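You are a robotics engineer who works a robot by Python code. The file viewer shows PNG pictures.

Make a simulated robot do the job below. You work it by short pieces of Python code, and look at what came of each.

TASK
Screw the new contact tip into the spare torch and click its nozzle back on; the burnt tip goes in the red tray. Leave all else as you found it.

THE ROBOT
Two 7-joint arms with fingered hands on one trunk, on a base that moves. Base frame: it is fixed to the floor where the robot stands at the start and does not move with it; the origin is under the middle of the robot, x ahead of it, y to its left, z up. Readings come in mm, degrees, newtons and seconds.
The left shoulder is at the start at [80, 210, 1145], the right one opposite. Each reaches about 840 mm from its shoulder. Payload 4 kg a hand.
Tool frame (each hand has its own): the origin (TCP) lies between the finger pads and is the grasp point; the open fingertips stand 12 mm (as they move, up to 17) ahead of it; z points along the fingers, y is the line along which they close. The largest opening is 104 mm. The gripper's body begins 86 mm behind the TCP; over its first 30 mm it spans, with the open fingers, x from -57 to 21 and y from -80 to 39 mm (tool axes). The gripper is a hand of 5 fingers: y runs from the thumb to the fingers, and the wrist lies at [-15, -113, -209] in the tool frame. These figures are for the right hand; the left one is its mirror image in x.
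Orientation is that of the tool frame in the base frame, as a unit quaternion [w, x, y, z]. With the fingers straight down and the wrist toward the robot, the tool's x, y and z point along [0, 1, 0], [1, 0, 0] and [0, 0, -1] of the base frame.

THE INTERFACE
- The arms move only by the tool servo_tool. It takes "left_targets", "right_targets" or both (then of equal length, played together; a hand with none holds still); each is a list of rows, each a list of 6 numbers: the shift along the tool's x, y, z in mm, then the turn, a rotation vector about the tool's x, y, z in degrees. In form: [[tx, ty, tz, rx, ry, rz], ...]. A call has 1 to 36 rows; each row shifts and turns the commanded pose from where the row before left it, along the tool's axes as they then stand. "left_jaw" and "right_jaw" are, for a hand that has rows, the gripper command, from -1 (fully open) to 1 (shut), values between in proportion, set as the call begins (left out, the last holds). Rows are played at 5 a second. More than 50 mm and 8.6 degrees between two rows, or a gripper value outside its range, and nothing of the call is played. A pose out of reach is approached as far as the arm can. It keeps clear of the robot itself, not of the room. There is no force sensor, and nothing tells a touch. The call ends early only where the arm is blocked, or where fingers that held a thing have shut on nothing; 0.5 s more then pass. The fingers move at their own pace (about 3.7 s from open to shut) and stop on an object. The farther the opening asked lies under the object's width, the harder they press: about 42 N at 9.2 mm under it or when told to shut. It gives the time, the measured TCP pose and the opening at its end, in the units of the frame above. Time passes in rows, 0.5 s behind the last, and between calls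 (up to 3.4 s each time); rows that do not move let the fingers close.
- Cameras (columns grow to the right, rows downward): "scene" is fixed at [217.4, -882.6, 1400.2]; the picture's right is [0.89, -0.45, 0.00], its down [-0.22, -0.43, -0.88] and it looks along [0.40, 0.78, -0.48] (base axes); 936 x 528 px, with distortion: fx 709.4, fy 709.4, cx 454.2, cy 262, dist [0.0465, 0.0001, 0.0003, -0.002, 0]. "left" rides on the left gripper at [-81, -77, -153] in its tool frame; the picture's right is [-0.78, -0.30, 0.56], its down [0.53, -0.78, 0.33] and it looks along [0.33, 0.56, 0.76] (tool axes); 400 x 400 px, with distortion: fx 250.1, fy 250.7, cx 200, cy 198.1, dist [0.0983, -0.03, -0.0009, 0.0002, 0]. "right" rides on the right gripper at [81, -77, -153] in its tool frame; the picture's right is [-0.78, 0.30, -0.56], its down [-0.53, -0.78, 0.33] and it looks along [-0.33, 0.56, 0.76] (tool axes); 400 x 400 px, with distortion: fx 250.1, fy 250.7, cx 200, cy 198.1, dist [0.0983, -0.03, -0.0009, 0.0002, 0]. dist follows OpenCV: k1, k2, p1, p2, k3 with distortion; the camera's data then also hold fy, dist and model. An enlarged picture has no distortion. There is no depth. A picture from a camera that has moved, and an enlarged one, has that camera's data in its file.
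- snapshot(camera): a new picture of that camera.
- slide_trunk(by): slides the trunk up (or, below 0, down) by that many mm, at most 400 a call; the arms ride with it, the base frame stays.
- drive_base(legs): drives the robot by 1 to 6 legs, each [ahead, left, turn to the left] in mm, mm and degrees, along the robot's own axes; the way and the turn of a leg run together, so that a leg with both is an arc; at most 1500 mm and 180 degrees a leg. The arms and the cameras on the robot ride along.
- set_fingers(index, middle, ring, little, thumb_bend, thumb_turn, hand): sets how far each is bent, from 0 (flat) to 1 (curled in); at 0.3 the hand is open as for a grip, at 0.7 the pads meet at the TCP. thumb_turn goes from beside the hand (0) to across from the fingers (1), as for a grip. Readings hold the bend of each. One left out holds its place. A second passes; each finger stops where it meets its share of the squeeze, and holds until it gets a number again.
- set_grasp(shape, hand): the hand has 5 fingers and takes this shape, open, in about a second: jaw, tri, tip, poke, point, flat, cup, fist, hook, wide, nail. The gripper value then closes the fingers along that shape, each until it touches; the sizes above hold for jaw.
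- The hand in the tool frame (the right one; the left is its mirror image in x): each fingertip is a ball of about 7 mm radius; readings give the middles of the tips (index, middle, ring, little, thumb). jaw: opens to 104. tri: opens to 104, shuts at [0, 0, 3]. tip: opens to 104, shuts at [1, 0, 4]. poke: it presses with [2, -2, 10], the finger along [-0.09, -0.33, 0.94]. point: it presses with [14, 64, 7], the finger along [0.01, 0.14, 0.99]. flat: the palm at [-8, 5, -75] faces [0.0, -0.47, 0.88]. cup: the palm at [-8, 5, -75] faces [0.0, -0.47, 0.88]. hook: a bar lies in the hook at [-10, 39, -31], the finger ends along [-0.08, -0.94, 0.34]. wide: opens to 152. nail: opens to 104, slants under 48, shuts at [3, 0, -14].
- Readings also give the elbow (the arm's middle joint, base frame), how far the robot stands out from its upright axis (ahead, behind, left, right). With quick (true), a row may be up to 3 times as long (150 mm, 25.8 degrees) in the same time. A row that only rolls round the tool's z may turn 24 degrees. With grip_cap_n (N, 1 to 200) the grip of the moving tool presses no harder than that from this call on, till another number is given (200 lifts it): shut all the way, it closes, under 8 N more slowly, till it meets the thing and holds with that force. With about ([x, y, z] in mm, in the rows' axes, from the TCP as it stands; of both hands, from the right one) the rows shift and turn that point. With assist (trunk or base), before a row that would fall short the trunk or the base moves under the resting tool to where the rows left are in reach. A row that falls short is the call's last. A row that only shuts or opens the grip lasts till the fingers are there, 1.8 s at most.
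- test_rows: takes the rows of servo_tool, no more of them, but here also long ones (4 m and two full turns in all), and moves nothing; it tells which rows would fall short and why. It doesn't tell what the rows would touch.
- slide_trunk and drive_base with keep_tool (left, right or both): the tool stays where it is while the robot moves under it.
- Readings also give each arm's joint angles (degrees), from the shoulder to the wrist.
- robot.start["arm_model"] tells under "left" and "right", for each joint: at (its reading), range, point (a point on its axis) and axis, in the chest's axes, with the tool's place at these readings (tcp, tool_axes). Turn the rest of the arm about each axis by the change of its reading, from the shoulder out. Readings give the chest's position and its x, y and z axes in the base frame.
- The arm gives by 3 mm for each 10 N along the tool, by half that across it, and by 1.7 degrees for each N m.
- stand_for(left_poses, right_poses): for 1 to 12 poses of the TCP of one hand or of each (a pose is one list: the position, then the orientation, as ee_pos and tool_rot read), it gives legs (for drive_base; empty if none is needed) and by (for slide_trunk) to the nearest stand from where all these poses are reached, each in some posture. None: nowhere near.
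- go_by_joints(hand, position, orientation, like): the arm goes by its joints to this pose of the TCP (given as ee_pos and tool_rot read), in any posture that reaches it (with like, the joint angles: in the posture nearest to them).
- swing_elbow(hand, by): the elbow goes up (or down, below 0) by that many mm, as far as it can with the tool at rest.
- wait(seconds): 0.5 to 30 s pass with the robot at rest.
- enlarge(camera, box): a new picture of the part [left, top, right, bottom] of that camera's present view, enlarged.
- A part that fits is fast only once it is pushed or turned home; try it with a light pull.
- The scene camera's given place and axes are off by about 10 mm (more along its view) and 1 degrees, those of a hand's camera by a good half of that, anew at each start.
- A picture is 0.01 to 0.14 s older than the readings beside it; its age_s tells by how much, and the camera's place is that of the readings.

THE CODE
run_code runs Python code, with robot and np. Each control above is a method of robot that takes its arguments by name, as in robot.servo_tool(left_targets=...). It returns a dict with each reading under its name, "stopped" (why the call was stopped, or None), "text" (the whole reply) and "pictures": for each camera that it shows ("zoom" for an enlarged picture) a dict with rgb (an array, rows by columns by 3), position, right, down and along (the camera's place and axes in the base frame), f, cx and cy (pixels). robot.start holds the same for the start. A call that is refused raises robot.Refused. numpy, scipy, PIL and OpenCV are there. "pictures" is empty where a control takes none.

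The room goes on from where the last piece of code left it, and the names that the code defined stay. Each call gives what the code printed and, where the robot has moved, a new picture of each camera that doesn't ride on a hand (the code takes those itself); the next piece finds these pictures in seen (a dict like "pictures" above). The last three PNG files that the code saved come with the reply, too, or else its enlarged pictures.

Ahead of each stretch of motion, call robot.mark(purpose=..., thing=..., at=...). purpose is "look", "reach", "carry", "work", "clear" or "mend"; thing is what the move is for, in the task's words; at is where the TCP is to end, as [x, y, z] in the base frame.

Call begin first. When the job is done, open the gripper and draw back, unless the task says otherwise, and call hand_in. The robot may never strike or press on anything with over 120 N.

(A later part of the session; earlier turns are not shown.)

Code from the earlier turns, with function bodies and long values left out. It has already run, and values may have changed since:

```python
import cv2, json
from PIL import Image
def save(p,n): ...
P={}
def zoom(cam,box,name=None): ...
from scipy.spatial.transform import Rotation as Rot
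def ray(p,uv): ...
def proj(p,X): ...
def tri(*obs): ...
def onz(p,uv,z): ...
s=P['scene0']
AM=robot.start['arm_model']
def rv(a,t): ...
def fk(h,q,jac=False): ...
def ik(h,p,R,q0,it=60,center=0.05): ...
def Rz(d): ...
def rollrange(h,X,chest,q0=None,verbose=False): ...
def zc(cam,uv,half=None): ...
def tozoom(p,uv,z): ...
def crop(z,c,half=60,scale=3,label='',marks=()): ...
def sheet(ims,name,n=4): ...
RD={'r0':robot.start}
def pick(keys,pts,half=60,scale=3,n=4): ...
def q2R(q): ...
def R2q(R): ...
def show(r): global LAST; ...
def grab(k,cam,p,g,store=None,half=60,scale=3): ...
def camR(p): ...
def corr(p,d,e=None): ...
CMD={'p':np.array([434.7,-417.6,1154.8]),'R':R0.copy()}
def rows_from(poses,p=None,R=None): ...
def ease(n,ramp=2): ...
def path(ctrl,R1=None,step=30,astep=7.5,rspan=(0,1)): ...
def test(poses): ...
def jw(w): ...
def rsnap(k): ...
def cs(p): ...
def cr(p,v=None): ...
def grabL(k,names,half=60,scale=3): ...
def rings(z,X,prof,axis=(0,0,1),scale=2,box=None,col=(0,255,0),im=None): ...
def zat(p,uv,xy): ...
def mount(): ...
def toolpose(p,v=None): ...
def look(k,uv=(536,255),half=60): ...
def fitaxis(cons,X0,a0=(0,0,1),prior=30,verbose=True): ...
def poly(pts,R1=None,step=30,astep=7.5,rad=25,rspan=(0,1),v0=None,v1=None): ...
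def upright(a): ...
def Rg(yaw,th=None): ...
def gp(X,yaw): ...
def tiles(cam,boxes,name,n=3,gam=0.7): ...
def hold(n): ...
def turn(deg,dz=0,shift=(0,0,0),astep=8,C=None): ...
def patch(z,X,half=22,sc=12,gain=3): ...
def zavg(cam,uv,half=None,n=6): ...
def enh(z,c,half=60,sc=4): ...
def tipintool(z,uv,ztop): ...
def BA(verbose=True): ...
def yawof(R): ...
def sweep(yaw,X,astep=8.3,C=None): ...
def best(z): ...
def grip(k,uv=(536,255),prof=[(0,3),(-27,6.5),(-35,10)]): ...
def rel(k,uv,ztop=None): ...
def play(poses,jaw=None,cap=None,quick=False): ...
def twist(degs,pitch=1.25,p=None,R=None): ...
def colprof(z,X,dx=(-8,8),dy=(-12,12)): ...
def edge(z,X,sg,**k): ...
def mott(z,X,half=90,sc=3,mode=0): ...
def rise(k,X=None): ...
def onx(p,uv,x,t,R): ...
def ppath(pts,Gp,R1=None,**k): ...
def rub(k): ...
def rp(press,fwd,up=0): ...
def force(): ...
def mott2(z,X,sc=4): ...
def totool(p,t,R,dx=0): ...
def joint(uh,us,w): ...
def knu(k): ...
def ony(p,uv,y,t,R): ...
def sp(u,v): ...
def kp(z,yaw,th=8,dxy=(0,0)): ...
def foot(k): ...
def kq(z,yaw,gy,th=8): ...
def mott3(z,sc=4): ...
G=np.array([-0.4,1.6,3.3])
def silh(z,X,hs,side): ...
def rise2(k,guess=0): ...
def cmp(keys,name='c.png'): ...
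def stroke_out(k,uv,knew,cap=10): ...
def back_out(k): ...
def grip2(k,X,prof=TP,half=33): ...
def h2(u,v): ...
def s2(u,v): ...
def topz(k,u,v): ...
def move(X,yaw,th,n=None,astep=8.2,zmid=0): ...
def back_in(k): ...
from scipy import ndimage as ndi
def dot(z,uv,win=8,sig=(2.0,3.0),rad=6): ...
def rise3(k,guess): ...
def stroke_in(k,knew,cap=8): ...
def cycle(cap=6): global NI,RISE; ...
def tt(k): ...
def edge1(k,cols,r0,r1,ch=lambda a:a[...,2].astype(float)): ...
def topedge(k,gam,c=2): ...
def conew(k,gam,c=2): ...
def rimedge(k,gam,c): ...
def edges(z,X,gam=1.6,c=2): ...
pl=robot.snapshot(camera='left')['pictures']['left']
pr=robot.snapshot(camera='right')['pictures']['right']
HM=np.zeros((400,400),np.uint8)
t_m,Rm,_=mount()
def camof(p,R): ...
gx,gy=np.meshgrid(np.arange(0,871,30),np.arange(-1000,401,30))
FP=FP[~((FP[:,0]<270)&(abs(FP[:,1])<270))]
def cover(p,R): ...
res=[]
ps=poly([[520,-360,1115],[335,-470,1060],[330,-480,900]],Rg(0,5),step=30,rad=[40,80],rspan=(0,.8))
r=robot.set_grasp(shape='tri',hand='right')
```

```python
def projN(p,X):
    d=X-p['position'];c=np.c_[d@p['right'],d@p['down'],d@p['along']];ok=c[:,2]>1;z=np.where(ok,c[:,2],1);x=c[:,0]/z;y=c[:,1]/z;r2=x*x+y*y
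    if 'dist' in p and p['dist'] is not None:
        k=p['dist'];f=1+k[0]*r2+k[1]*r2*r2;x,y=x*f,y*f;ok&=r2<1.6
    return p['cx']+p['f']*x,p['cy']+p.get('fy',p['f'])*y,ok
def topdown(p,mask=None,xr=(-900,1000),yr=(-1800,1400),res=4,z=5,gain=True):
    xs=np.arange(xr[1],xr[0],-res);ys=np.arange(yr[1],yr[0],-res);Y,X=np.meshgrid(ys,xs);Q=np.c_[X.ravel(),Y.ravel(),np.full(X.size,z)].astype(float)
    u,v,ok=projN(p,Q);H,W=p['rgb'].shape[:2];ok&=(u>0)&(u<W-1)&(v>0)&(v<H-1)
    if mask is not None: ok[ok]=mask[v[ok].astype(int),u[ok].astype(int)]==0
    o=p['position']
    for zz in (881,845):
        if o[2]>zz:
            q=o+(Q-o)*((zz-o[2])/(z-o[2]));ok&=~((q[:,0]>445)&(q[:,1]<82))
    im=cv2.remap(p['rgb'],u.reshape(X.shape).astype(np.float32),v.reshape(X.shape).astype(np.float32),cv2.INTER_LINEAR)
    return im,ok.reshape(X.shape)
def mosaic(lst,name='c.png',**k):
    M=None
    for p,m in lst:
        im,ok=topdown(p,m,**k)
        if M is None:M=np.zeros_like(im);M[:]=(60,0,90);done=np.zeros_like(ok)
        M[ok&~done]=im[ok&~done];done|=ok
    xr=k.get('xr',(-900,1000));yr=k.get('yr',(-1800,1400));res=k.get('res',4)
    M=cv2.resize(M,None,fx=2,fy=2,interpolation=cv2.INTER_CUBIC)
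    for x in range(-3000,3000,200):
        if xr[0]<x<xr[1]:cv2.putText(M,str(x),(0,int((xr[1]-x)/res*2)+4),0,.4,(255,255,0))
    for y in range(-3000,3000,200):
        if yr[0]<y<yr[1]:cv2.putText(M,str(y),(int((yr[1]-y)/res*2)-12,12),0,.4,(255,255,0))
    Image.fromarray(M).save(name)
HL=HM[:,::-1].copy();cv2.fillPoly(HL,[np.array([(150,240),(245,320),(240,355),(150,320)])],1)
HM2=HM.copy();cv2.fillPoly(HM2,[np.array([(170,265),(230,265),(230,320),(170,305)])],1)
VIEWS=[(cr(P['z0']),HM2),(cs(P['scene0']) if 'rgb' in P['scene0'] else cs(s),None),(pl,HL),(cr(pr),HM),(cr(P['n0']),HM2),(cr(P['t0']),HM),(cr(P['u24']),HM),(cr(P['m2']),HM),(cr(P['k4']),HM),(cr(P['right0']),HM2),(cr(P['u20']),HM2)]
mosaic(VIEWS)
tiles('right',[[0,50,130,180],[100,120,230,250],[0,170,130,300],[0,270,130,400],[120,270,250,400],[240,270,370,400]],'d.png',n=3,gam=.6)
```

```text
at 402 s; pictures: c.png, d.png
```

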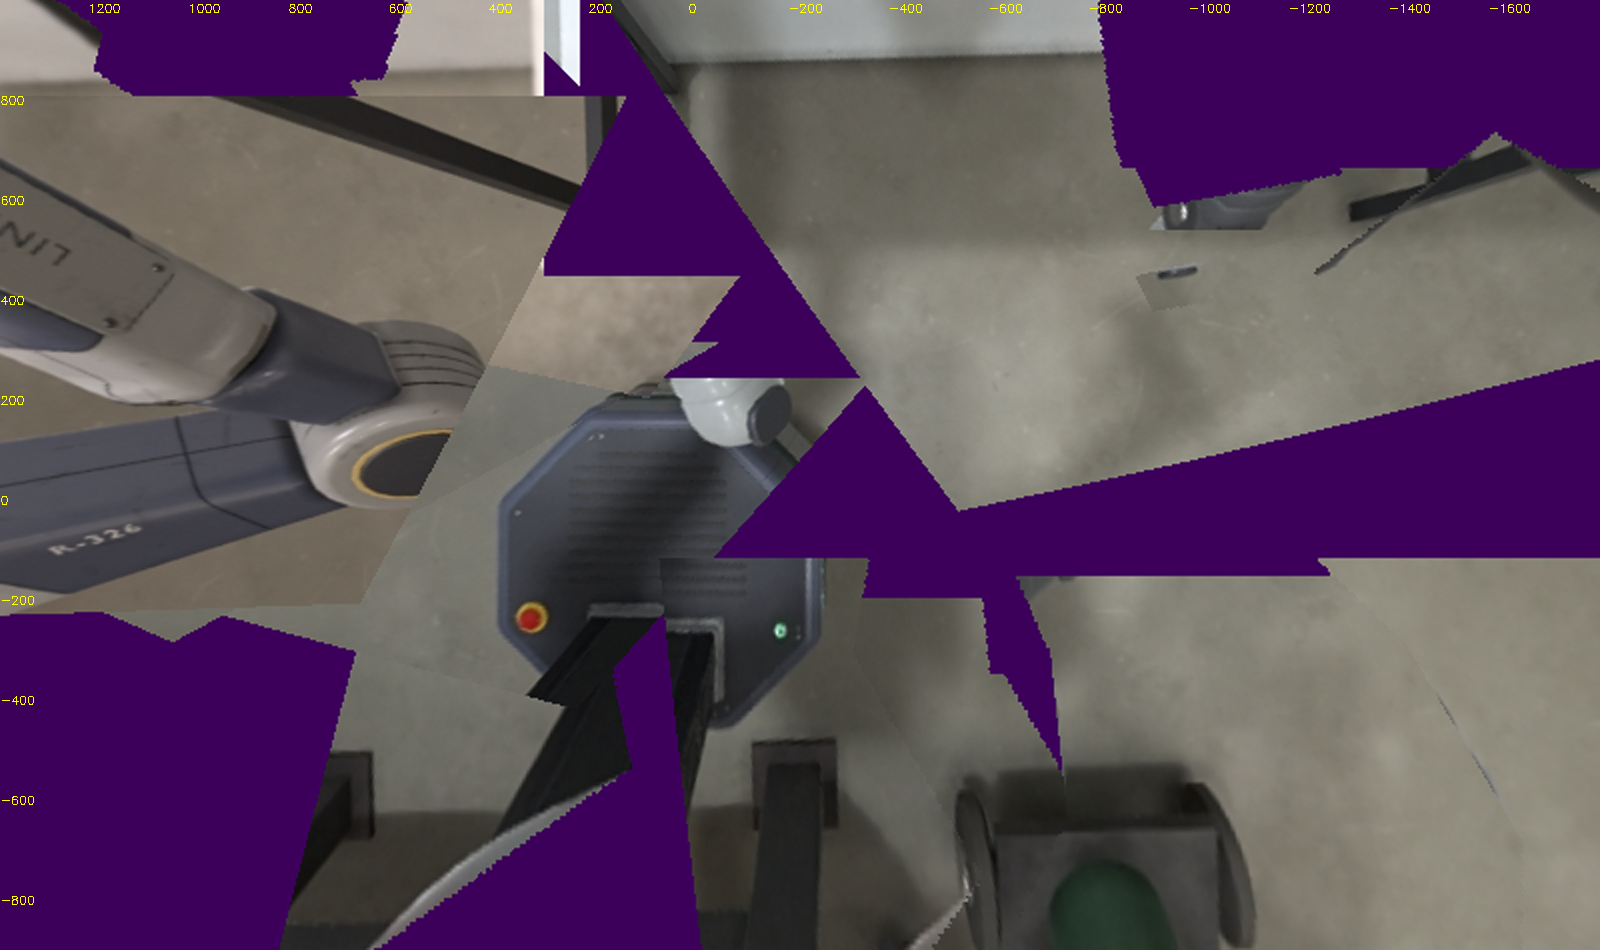

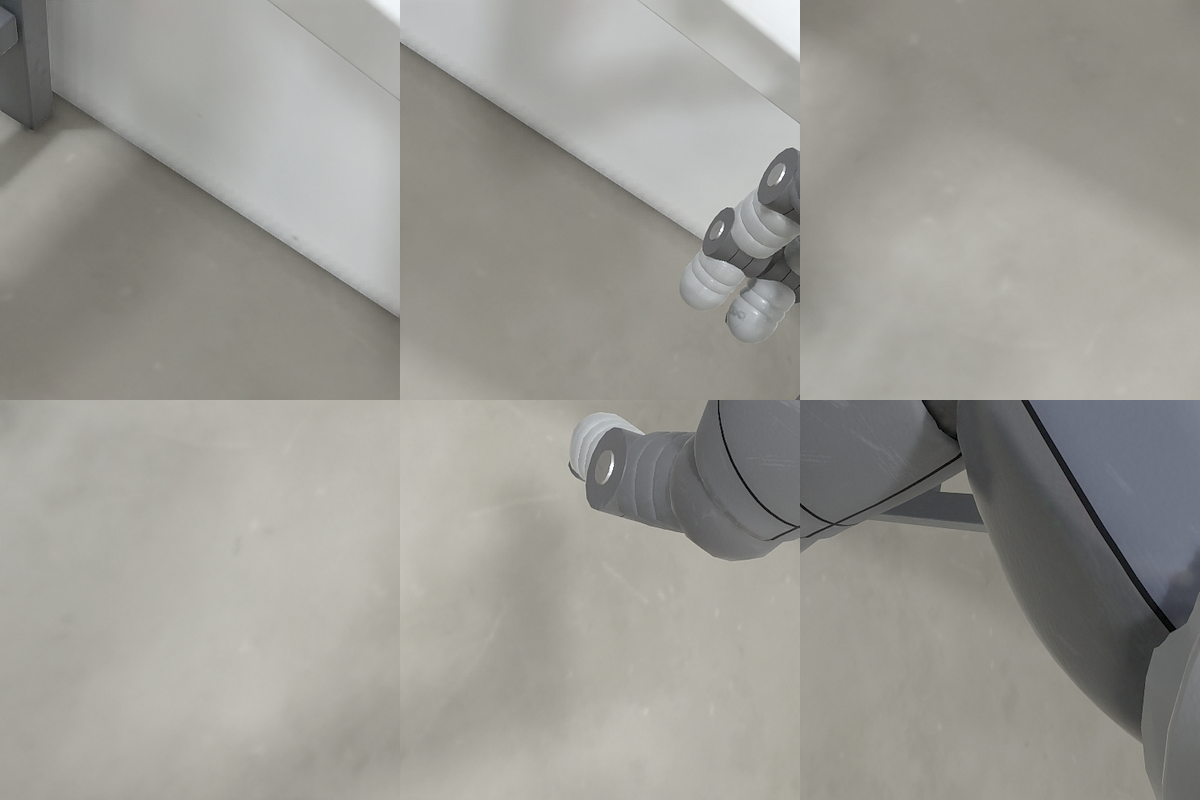

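```python
gx,gy=np.meshgrid(np.arange(0,871,20),np.arange(-500,301,20));FP=np.c_[gx.ravel(),gy.ravel(),np.zeros(gx.size)+12];FP=FP[np.hypot(FP[:,0],FP[:,1])>280]
FP=FP[~cover(CMD['p'],CMD['R'])]
for yaw in (30,40,50,60,70,80): print(yaw,[round(cover(CMD['p'],Rg(yaw,th)).mean(),2) for th in (5,15)])
ps=move(CMD['p']+Rg(60,12)@G,60,12);test(ps)
play(ps);p=rsnap('z1')
```

```text
30 [np.float64(0.62), np.float64(0.81)]
40 [np.float64(0.78), np.float64(0.89)]
50 [np.float64(0.87), np.float64(0.94)]
60 [np.float64(0.91), np.float64(0.97)]
70 [np.float64(0.94), np.float64(0.98)]
80 [np.float64(0.92), np.float64(1.0)]
every row is in reach
right fingertips at the last pose, as now bent (base frame): [[335.0, -455.0, 889.0], [351.0, -464.0, 889.0], [354.0, -490.0, 954.0], [365.0, -496.0, 960.0], [316.0, -506.0, 902.0]]
t 404.2 stopped None pos [330.8, -482.0, 898.9] yaw 60.2 z [-0.101, -0.179, -0.979] w 41.1
 tips [[9.1, 27.2, 3.8], [-9.0, 26.8, 3.9], [-25.0, -7.5, -55.0], [-36.5, -7.6, -61.0], [0.0, -28.0, 2.8]] bend [0.55, 0.55, 0.95, 0.96, 0.53, 1.0]
 q [89.2, 40.1, -53.7, 80.7, 58.4, -104.8, -87.7] elbow [64.5, -396.5, 1041.2] chest [2.4, -2.1, 1274.8]
cam in tool [  82.23  -77.01 -153.55] vs cmd [  80.61  -78.68 -151.86]
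at 404 s; pictures: scene, right.png
```

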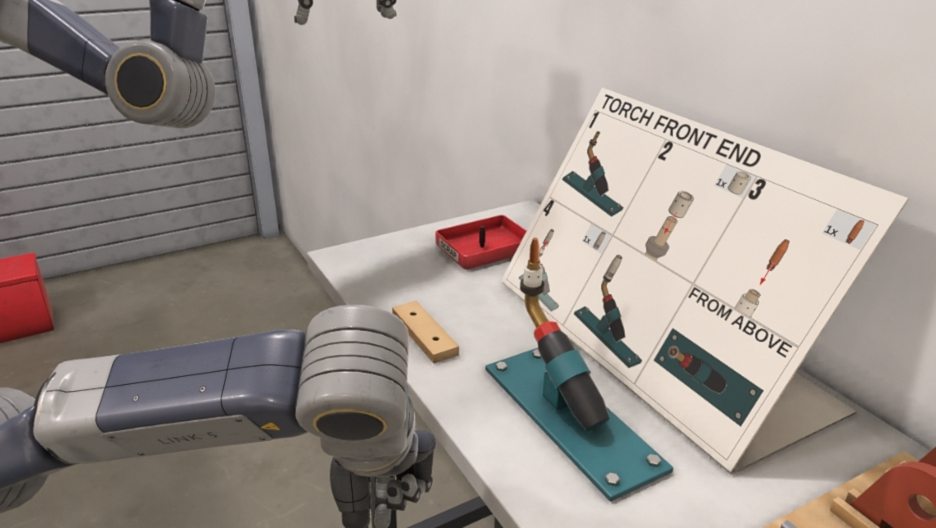

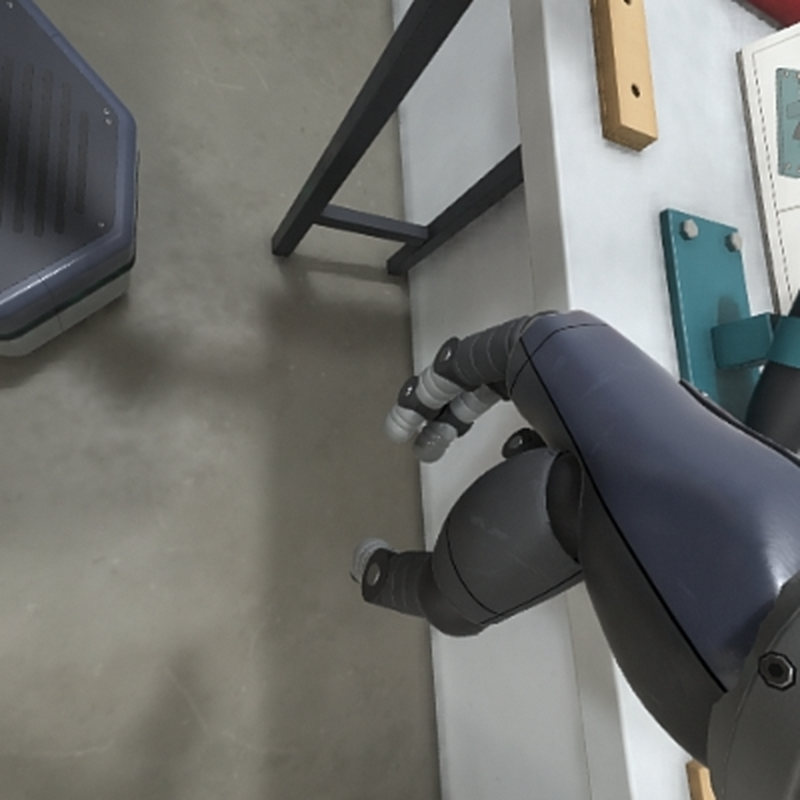

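```python
VIEWS=[(cr(P['z1']),HM2)]+VIEWS
for k in ['r4','r5','r6','r7','r8']:
    if k in RD: print(k,RD[k]['time'],RD[k]['right_ee_pos'],RD[k]['right_width'],RD[k]['right_fingertips'],RD[k]['stopped'])
sheet([np.array(Image.fromarray(P[k]['rgb']).resize((530,530),Image.LANCZOS)) for k in ['right0','r4','r5','r6','r7','n0']],'c.png',3)
print([(i,np.round(proj(p,[460,-950,5]))) for i,(p,m) in enumerate(VIEWS)])
tiles('right',[[0,110,90,200],[120,80,220,180],[100,0,220,120],[0,190,110,300],[0,290,110,400],[110,280,230,400]],'d.png',n=3,gam=.6)
```

```text
r4 9.5 [586.5, -333.9, 1038.3] 21.2 [[9.2, 18.6, 4.2], [-8.9, 15.7, 3.5], [-25.2, -7.9, -56.6], [-35.5, -7.6, -62.0], [0.0, -19.3, 2.1]] None
r5 11.7 [586.9, -333.8, 1064.7] 13.5 [[10.5, 16.9, 3.6], [-10.0, 14.8, 4.1], [-24.7, -4.9, -64.6], [-37.2, -4.5, -70.6], [-0.7, -14.5, 1.8]] None
r6 14.3 [601.6, -190.9, 960.0] 0.1 [[8.9, 3.8, 4.1], [-8.1, 8.8, 5.7], [-24.9, -7.0, -55.6], [-36.5, -8.9, -62.8], [-2.7, -2.7, 1.8]] stopped in row 12 (right hand): the held thing left the tool; the commanded pose is now the measured one
r7 22.7 [569.6, -287.6, 1124.1] 43.6 [[8.7, 29.7, 4.0], [-9.7, 29.9, 4.3], [-25.0, -7.1, -54.9], [-36.8, -7.8, -62.1], [-0.9, -30.8, 4.6]] None
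r8 25.9 [586.5, -333.1, 1080.1] 26.3 [[8.7, 19.7, 3.6], [-8.3, 20.3, 3.7], [-25.0, -7.1, -54.9], [-36.8, -7.8, -62.1], [0.2, -20.6, 2.9]] None
[(0, array([116., 377.])), (1, array([186., 291.])), (2, array([ 725., 1563.])), (3, array([659., 185.])), (4, array([149., 157.])), (5, array([198., 401.])), (6, array([205., 527.])), (7, array([-79., 498.])), (8, array([-152.,  407.])), (9, array([134.,  86.])), (10, array([168., 339.])), (11, array([127., 202.]))]
at 404 s; pictures: c.png, d.png
```

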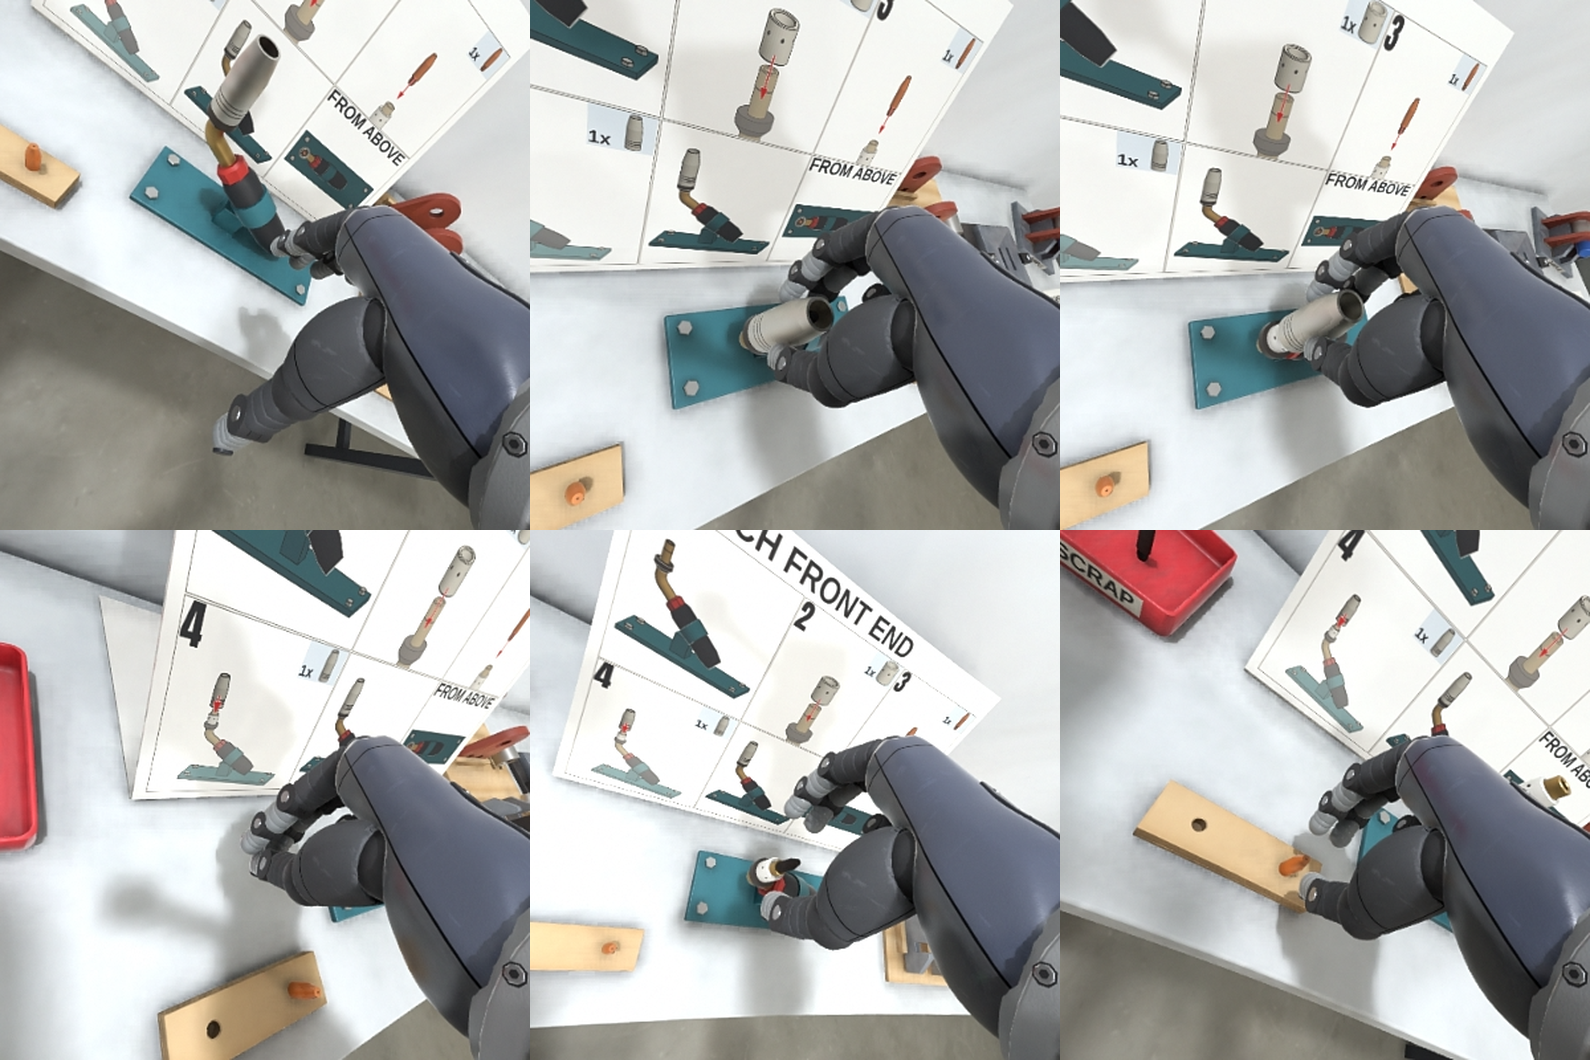

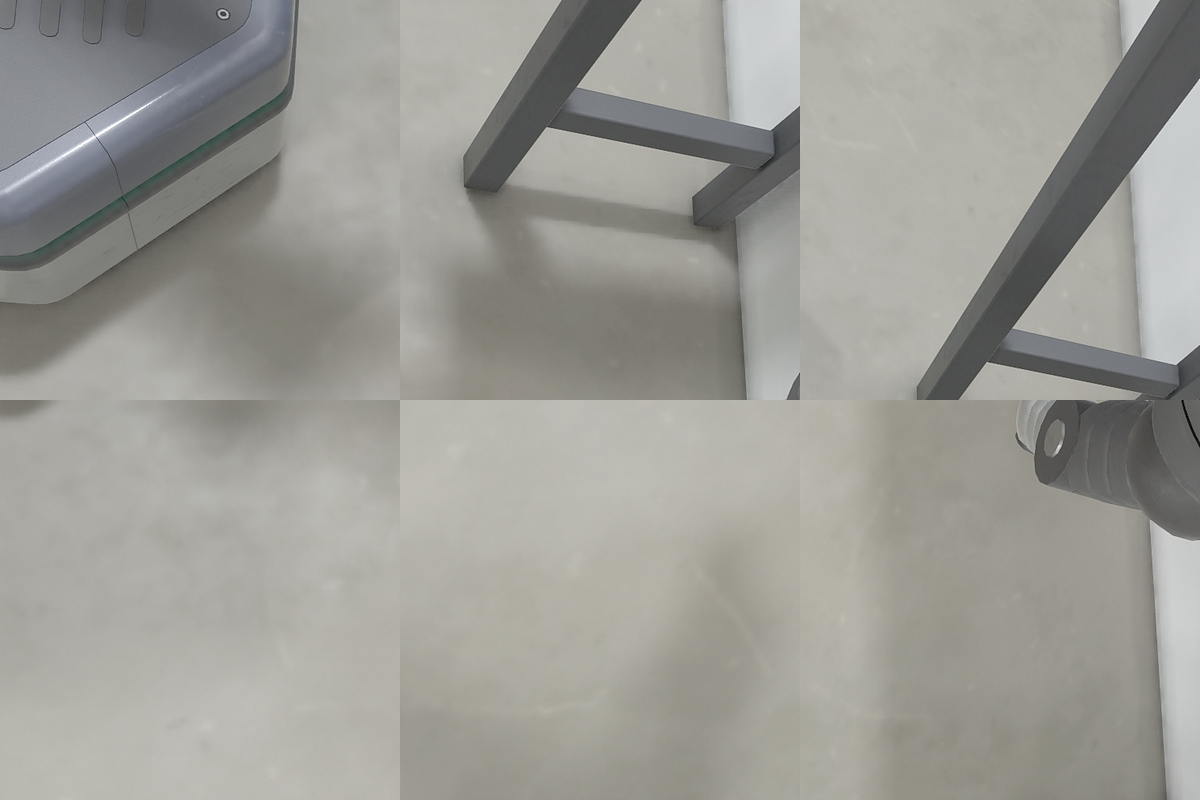

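```python
s0=robot.start['pictures']['scene']['rgb'].astype(float)
sn=np.mean([robot.snapshot(camera='scene')['pictures']['scene']['rgb'] for i in range(4)],0)
def hp(a): g=a.mean(2);return ndi.gaussian_filter(g,1)-ndi.gaussian_filter(g,6)
D=np.clip(128+8*(hp(sn)-hp(s0)),0,255).astype(np.uint8)
Image.fromarray(np.hstack([s0[150:,:520].astype(np.uint8),np.dstack([D[150:,:520]]*3)])).resize((1560,567)).save('c.png')
tiles('scene',[[0,225,160,315],[140,215,300,305],[220,250,380,340],[40,280,200,370],[0,438,160,528],[150,438,310,528]],'d.png',n=2,gam=.8)
for uv in [(283,235),(40,280),(52,330),(0,340),(310,262)]:print(uv,onz(cs(s),uv,0))
```

```text
(283, 235) [ 810.95 1914.46    0.  ]
(40, 280) [-111.55 1951.46    0.  ]
(52, 330) [ -79.8  1556.52    0.  ]
(0, 340) [-230.09 1568.95    0.  ]
(310, 262) [ 842.4 1626.2    0. ]
at 404 s; pictures: c.png, d.png
```

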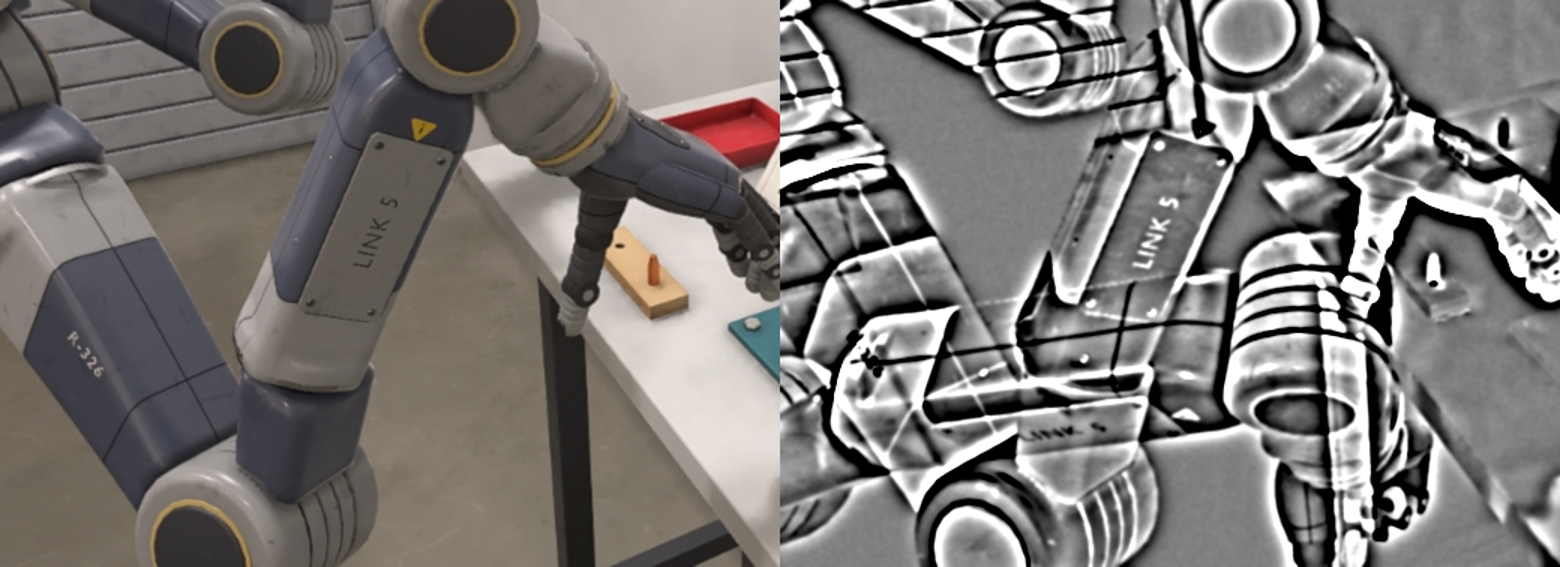

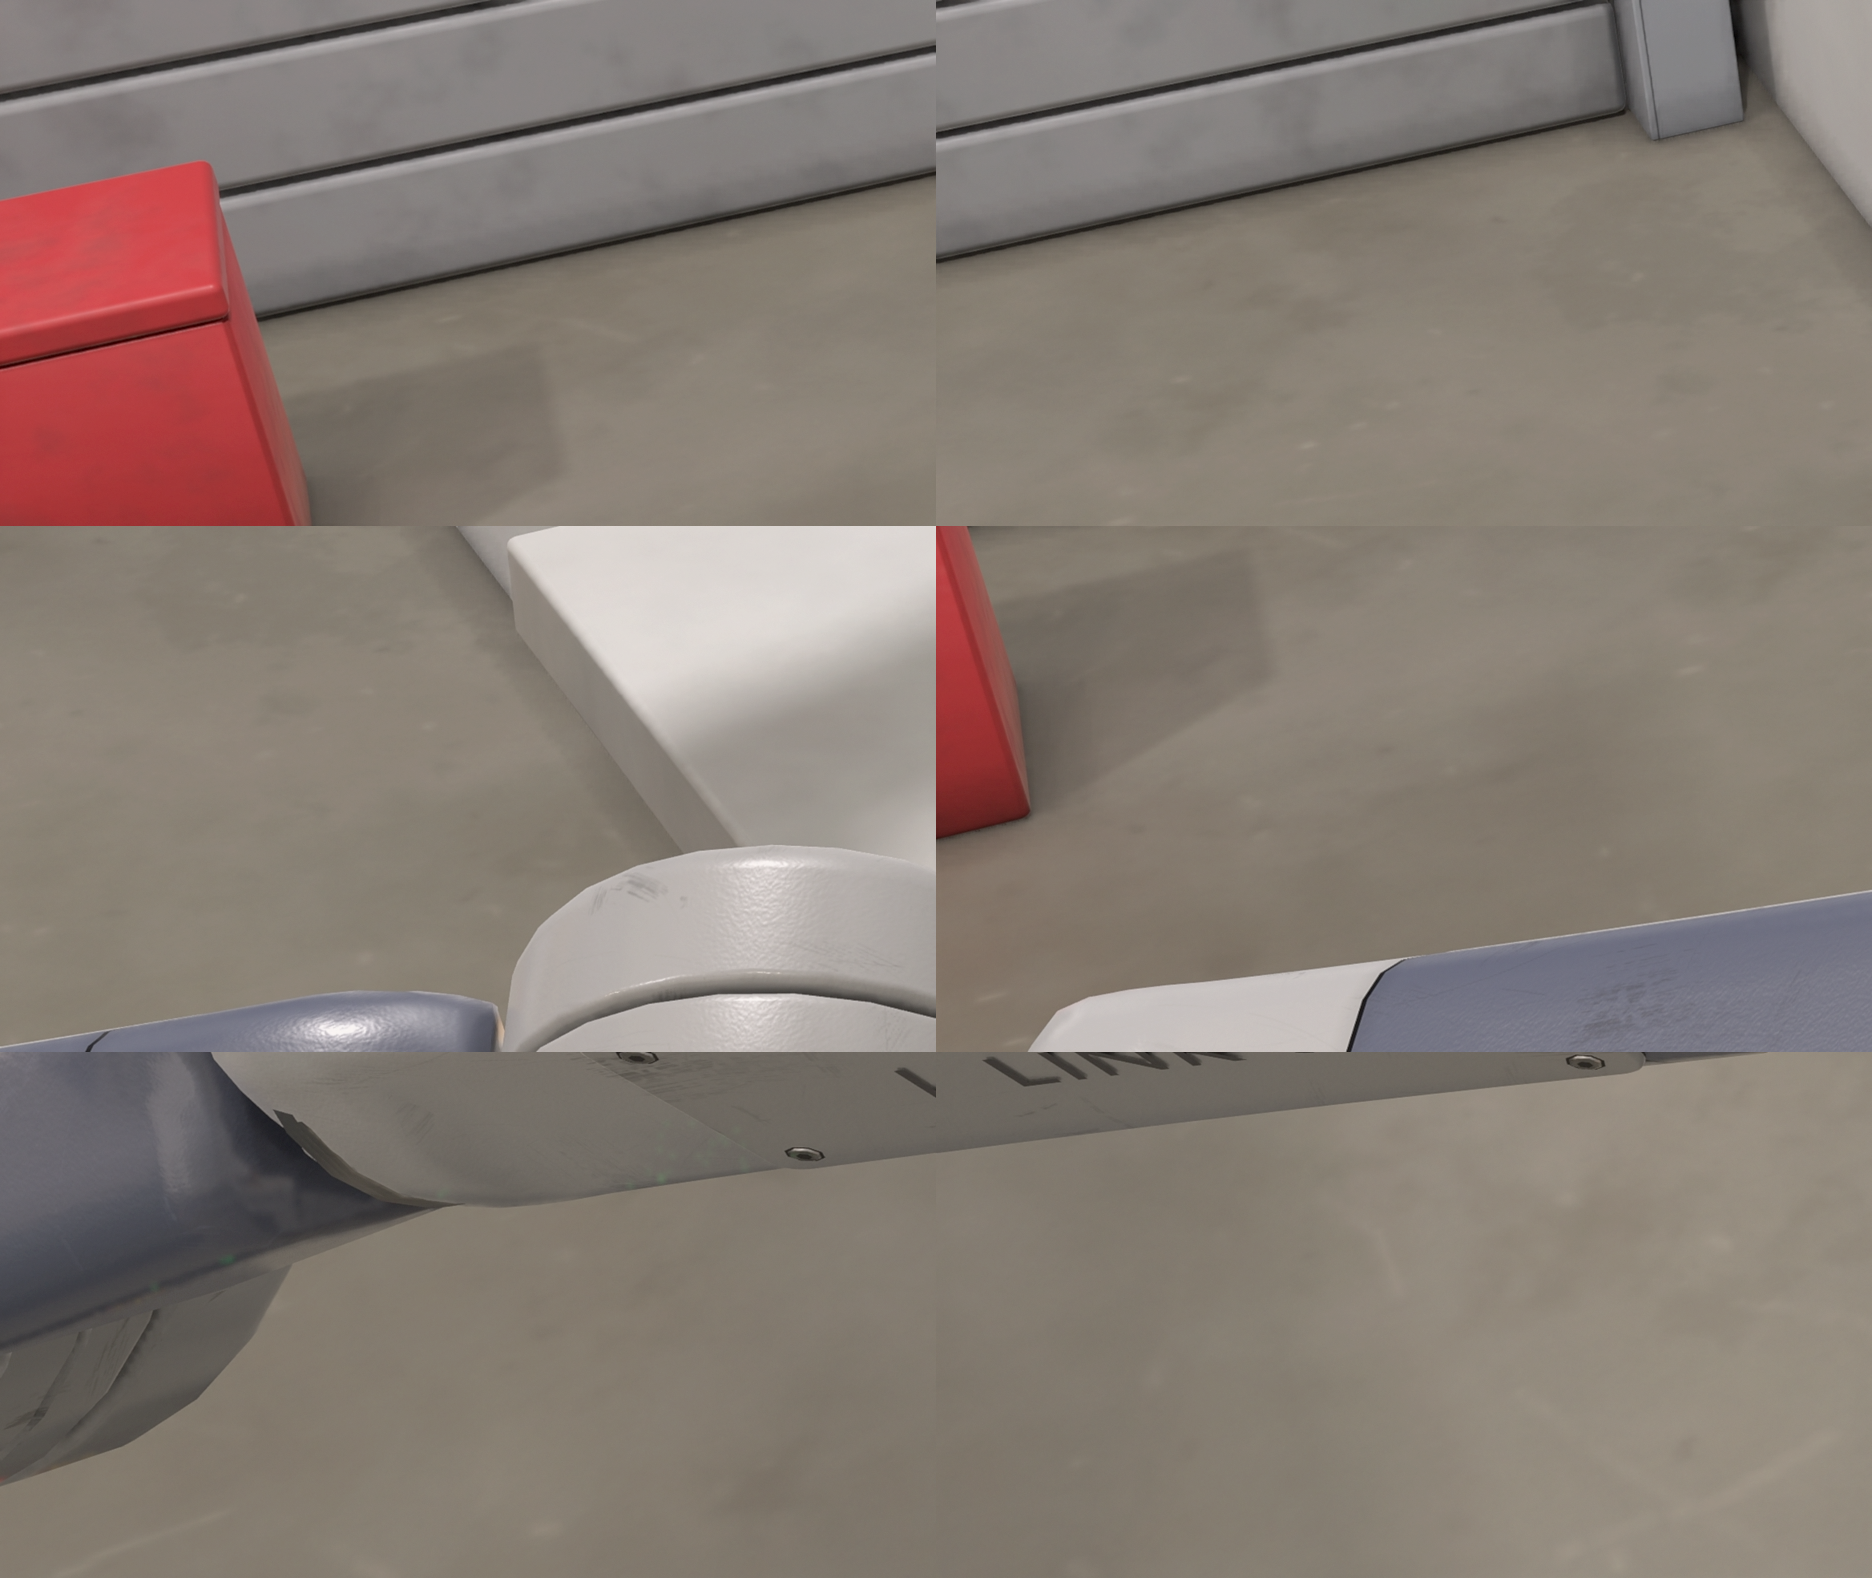

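```python
def yawof(k):
    R=q2R(RD[k]['right_tool_rot']);return round(np.degrees(np.arctan2(-R[0,0],R[1,0])))
print([(k,yawof(k)) for k in P if k in RD and k[0] in 'gfk'])
sheet([(255*(np.array(Image.fromarray(P[k]['rgb']).resize((800,800),Image.LANCZOS))/255.)**.6).astype(np.uint8) for k in ['k4','k5','i18','k8']],'c.png',2)
tiles('left',[[170,240,280,350],[90,280,200,390],[10,310,100,400],[290,290,400,400],[190,290,300,400],[270,70,380,180]],'d.png',n=3,gam=.9)
```

```text
[('g0', -100), ('g1', -100), ('g2', 0), ('g3', 0), ('g4', 0), ('g5', 75), ('g6', 75), ('g7', 75), ('g8', -34), ('g9', -34), ('g10', 6), ('g11', 6), ('g12', 6), ('g13', 6), ('g14', 6), ('g15', 6), ('g16', 50), ('g17', 50), ('g18', 50), ('g19', 50), ('g20', 50), ('g21', 80), ('g22', 80), ('g23', 80), ('g24', 0), ('f0', -8), ('f1', -15), ('f2', -16), ('f3', -18), ('f4', -18), ('f5', -18), ('f6', -19), ('f7', -19), ('f8', -19), ('f9', -24), ('k0', -12), ('k1', 0), ('k2', 0), ('k3', 0), ('k4', -120), ('k5', -64), ('k6', 16), ('k7', 112), ('k8', 112)]
at 404 s; pictures: c.png, d.png
```

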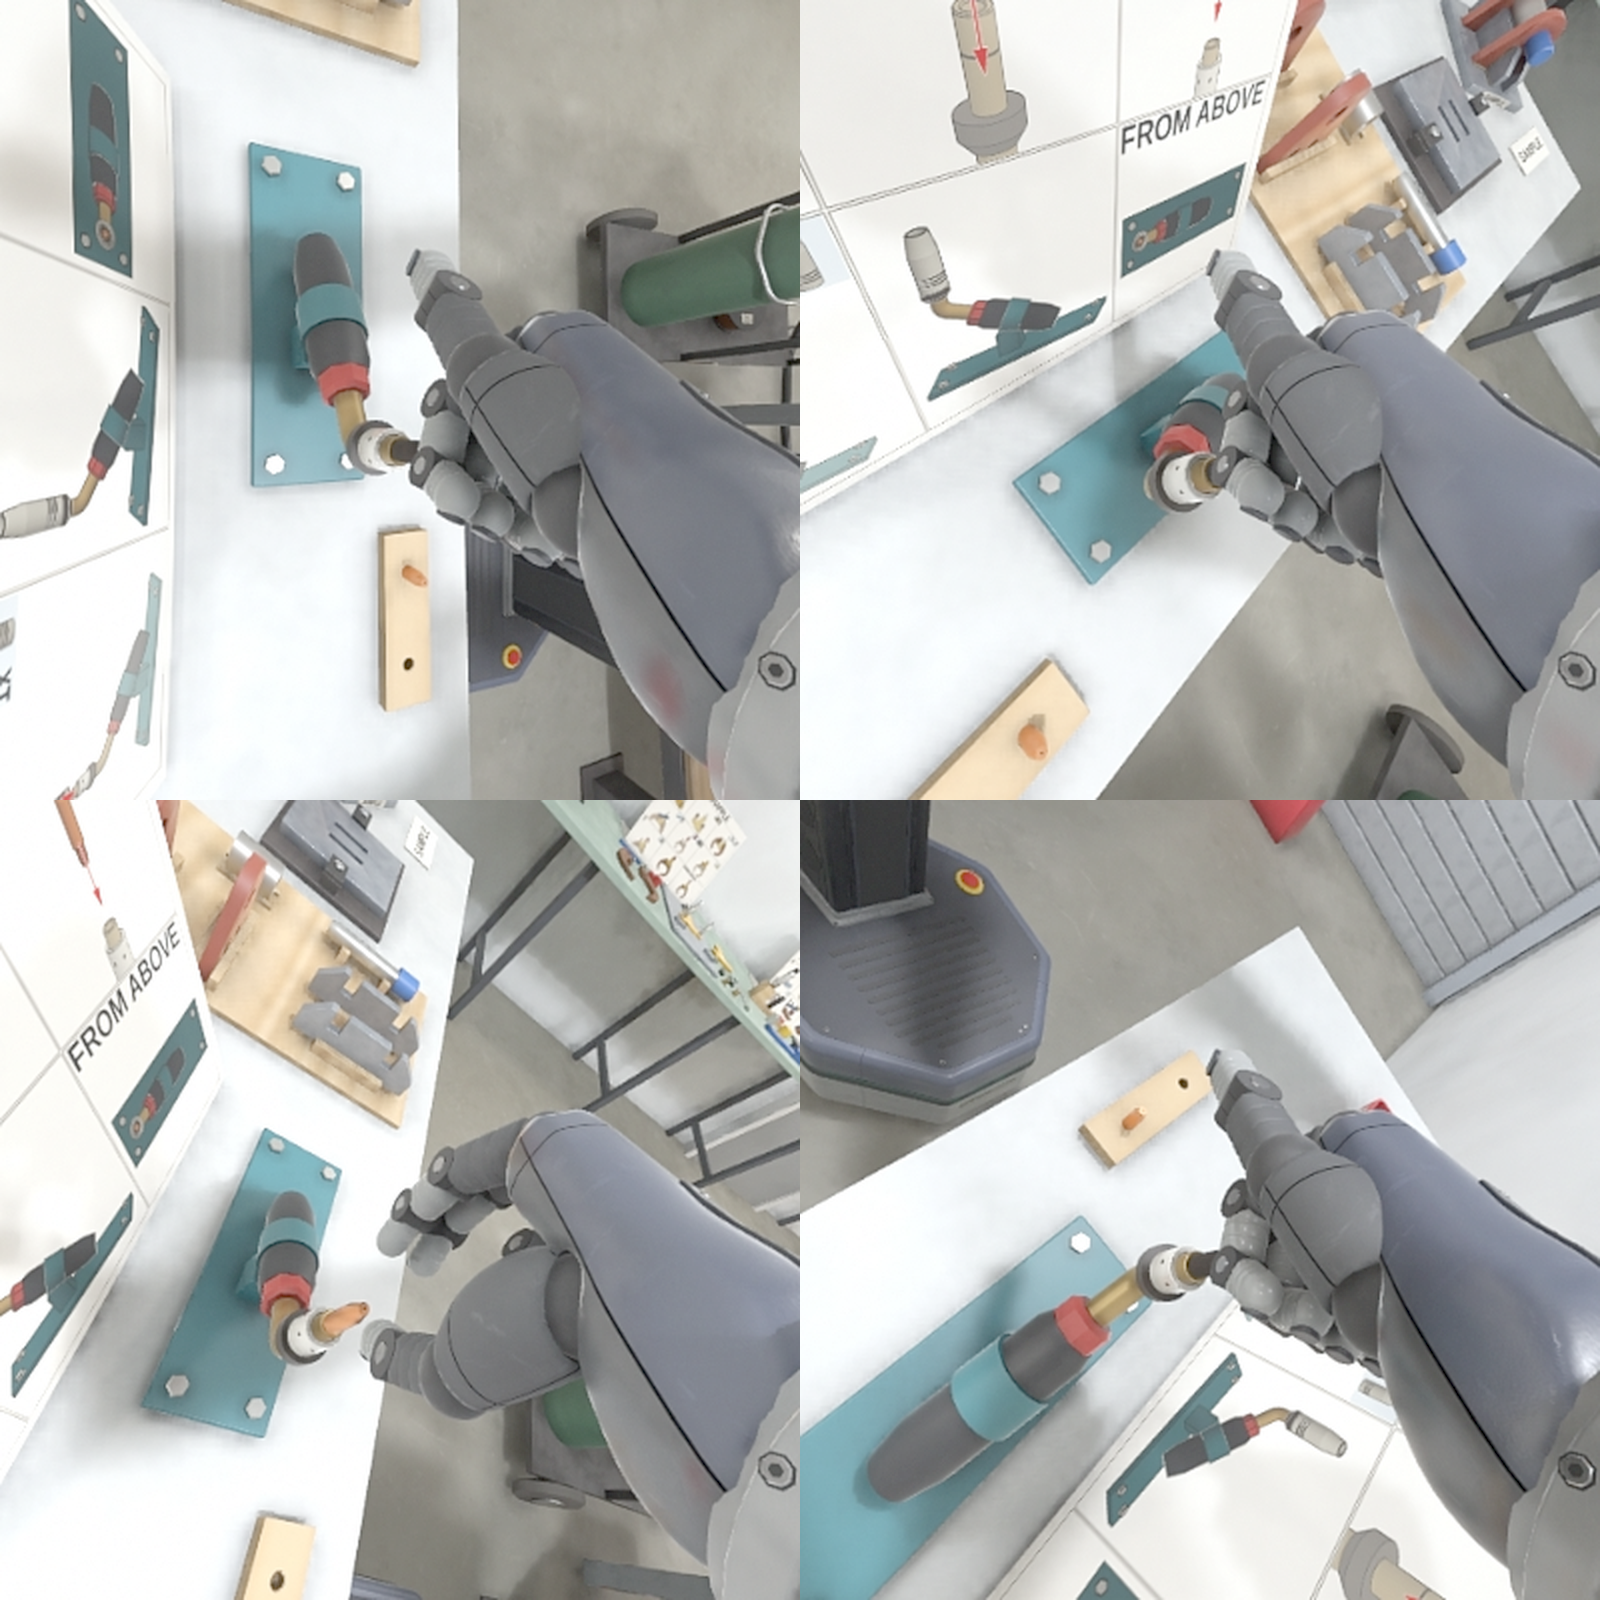

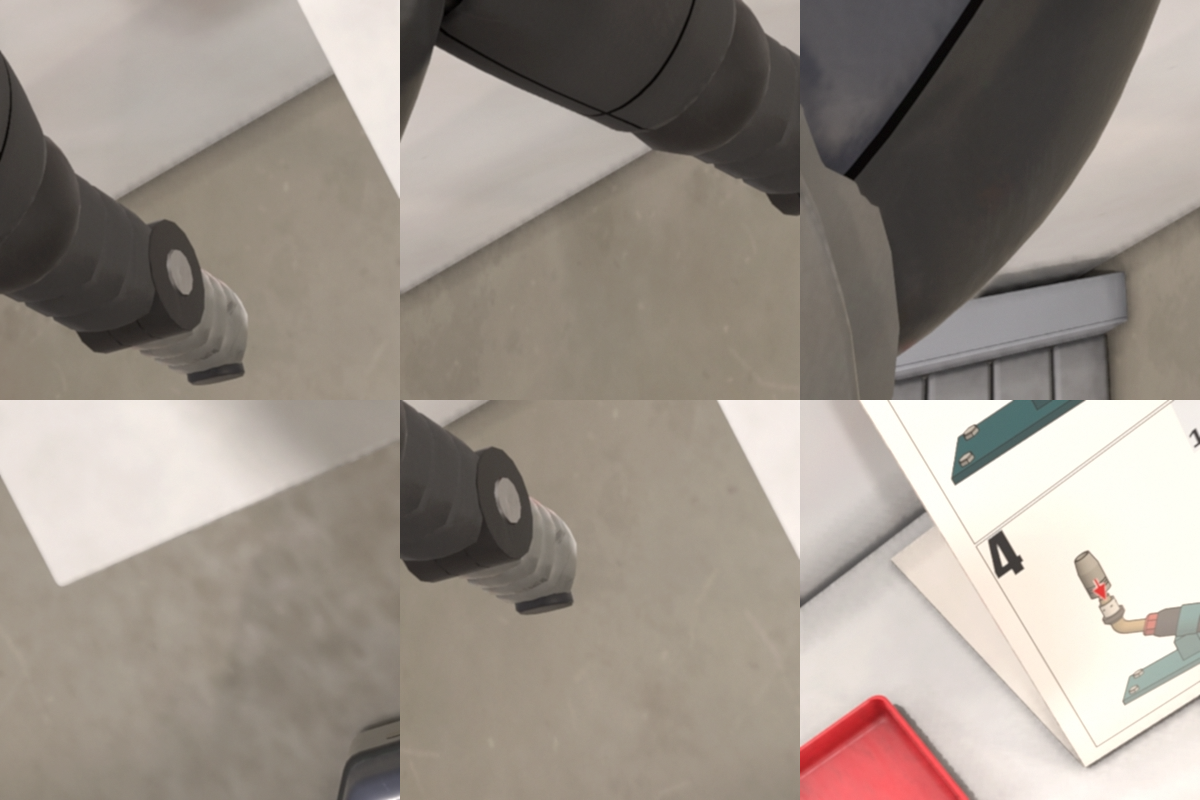

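```python
gx,gy=np.meshgrid(np.arange(-1500,201,40),np.arange(-1600,301,40));FP=np.c_[gx.ravel(),gy.ravel(),np.zeros(gx.size)+12];FP=FP[np.hypot(FP[:,0],FP[:,1])>280]
q0=np.array(LAST['right_joint angles']);ch=np.array(LAST['chest position']);res=[]
for yaw in list(range(-200,-60,15))+list(range(100,170,15)):
  for th in (-25,-15,-5,5,15):
    for X in ([300,-520,900],[200,-560,880],[120,-600,850]):
        X=np.array(X,float);R=Rg(yaw,th);q,e,pts=ik('right',X-ch,R,q0)
        res.append((round(cover(X,R).mean(),2),yaw,th,X.tolist(),round(e),np.round(q).astype(int).tolist()))
for r in sorted(res,reverse=True)[:25]:print(r)
```

```text
(np.float64(0.67), -170, -5, [300.0, -520.0, 900.0], 131, [78, 96, -127, 73, 99, -94, -172])
(np.float64(0.66), -140, -25, [300.0, -520.0, 900.0], 128, [56, 99, -144, 79, 91, -95, -172])
(np.float64(0.66), -155, 5, [300.0, -520.0, 900.0], 85, [81, 92, -121, 93, 73, -86, -172])
(np.float64(0.64), -140, -15, [300.0, -520.0, 900.0], 55, [53, 94, -147, 91, 81, -85, -172])
(np.float64(0.64), -155, 5, [200.0, -560.0, 880.0], 52, [82, 98, -147, 101, 72, -66, -172])
(np.float64(0.64), -155, -5, [300.0, -520.0, 900.0], 143, [77, 101, -130, 83, 92, -89, -172])
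(np.float64(0.64), -155, -25, [300.0, -520.0, 900.0], 64, [52, 87, -140, 72, 94, -103, -172])
(np.float64(0.64), -170, -5, [200.0, -560.0, 880.0], 131, [89, 101, -135, 84, 92, -83, -172])
(np.float64(0.64), -170, -15, [300.0, -520.0, 900.0], 106, [65, 94, -136, 66, 105, -97, -172])
(np.float64(0.63), -140, 5, [200.0, -560.0, 880.0], 63, [84, 97, -147, 106, 57, -69, -172])
(np.float64(0.63), -155, -5, [200.0, -560.0, 880.0], 50, [75, 95, -147, 96, 76, -76, -172])
(np.float64(0.63), -155, -15, [300.0, -520.0, 900.0], 169, [77, 93, -119, 76, 83, -104, -172])
(np.float64(0.63), -170, 5, [300.0, -520.0, 900.0], 140, [91, 91, -111, 82, 83, -95, -172])
(np.float64(0.62), -140, 15, [300.0, -520.0, 900.0], 60, [71, 105, -147, 105, 70, -55, -172])
(np.float64(0.62), -140, 15, [200.0, -560.0, 880.0], 70, [91, 99, -147, 109, 53, -59, -172])
(np.float64(0.62), -140, 15, [120.0, -600.0, 850.0], 101, [101, 95, -147, 104, 49, -58, -172])
(np.float64(0.62), -140, 5, [300.0, -520.0, 900.0], 57, [65, 102, -147, 101, 75, -65, -172])
(np.float64(0.62), -140, 5, [120.0, -600.0, 850.0], 92, [94, 93, -147, 101, 53, -68, -172])
(np.float64(0.62), -140, -5, [300.0, -520.0, 900.0], 55, [59, 98, -147, 97, 79, -75, -172])
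(np.float64(0.62), -140, -5, [200.0, -560.0, 880.0], 57, [78, 93, -147, 103, 61, -78, -172])
(np.float64(0.62), -140, -15, [200.0, -560.0, 880.0], 53, [73, 89, -147, 98, 64, -88, -172])
(np.float64(0.62), -155, 5, [120.0, -600.0, 850.0], 69, [97, 91, -147, 99, 55, -68, -172])
(np.float64(0.62), -155, -5, [120.0, -600.0, 850.0], 65, [91, 88, -147, 95, 59, -77, -172])
(np.float64(0.62), -155, -15, [200.0, -560.0, 880.0], 50, [70, 91, -147, 90, 79, -85, -172])
(np.float64(0.62), -155, -25, [200.0, -560.0, 880.0], 52, [66, 86, -147, 84, 80, -94, -172])
at 404 s; pictures: none, as the robot has not moved
```

```python
rng=np.random.default_rng(0);rg=np.array(AM['right']['range']);res=[]
for i in range(6000):
    q=np.clip(q0+rng.normal(0,1,7)*[10,10,20,12,50,40,60],rg[:,0]+6,rg[:,1]-6)
    t,R,pts=fk('right',q);t=t+ch
    if t[0]>330 or t[1]>-400 or (pts[5]+ch)[0]>370: continue
    c=cover(t,R).mean();ang=np.degrees(Rot.from_matrix(R@CMD['R'].T).magnitude())
    res.append((c-ang/900-np.linalg.norm(t-CMD['p'])/3000,c,ang,t,R,q))
res.sort(key=lambda r:-r[0])
for r in res[:10]:print(round(r[1],2),round(r[2]),np.round(r[3]),'z',r[4][:,2],'y',r[4][:,1],np.round(r[5]))
```

```text
0.85 56 [ 116. -583.  811.] z [-0.77 -0.45 -0.45] y [-0.08  0.77 -0.64] [  87.   39.  -62.   49.   12. -109. -103.]
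0.83 56 [  76. -565.  806.] z [-0.85 -0.32 -0.42] y [ 0.09  0.69 -0.72] [  95.   34.  -59.   55.    7. -109.  -96.]
0.82 84 [ 174. -425.  779.] z [-0.36 -0.82 -0.44] y [-0.73  0.54 -0.42] [  78.   43. -120.   71.   43. -109.  -88.]
0.82 60 [  62. -586.  820.] z [-0.88 -0.29 -0.37] y [ 0.1   0.65 -0.75] [  93.   37.  -54.   50.    3. -109.  -95.]
0.78 64 [ 104. -582.  818.] z [-0.58 -0.68 -0.45] y [-0.38  0.71 -0.59] [ 101.   34.  -78.   65.    3. -109. -119.]
0.8 83 [  84. -612.  881.] z [-0.48 -0.75 -0.45] y [-0.7   0.64 -0.32] [  82.   19.  -33.   72.  -44. -109. -166.]
0.76 91 [ 235. -493.  787.] z [-0.05 -0.67 -0.74] y [-0.86  0.4  -0.31] [  91.   33.  -95.   76.   13. -109. -142.]
0.78 67 [  67. -526.  796.] z [-0.88 -0.42 -0.23] y [-0.06  0.57 -0.82] [  99.   23.  -64.   61.  -10. -109.  -89.]
0.77 91 [ 184. -623.  874.] z [-0.06 -0.74 -0.66] y [-0.85  0.39 -0.36] [ 101.   36.  -77.   80.   -2. -109. -166.]
0.77 69 [  86. -418.  741.] z [-0.89 -0.4  -0.22] y [-0.13  0.69 -0.71] [  96.   25.  -92.   54.   18. -109.  -70.]
at 404 s; pictures: none, as the robot has not moved
```

```python
_,_,_,t,R,q=res[0]
ps=poly([t],R,step=30);test(ps)
robot.mark(purpose='mend',thing='nozzle',at=t.tolist())
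play(ps);p=rsnap('z2')
tiles('right',[[x,y,x+140,y+140] for y in (0,130,260) for x in (0,130,260)],'d.png',n=3,gam=.6)
```

```text
every row is in reach
right fingertips at the last pose, as now bent (base frame): [[106.0, -562.0, 796.0], [117.0, -571.0, 785.0], [175.0, -577.0, 823.0], [188.0, -580.0, 819.0], [116.0, -608.0, 827.0]]
t 407.0 stopped None pos [115.7, -584.3, 810.6] yaw 96.2 z [-0.77, -0.457, -0.445] w 41.1
 tips [[9.1, 27.2, 3.8], [-9.0, 26.8, 3.9], [-25.0, -7.5, -55.0], [-36.5, -7.6, -61.0], [0.0, -28.0, 2.8]] bend [0.55, 0.55, 0.95, 0.96, 0.53, 1.0]
 q [90.6, 45.6, -80.3, 50.1, 29.3, -106.6, -96.5] elbow [56.5, -423.6, 1063.7] chest [1.6, -3.4, 1275.8]
cam in tool [  81.63  -76.39 -153.45] vs cmd [  80.77  -76.56 -152.54]
at 407 s; pictures: scene, right.png, d.png
```

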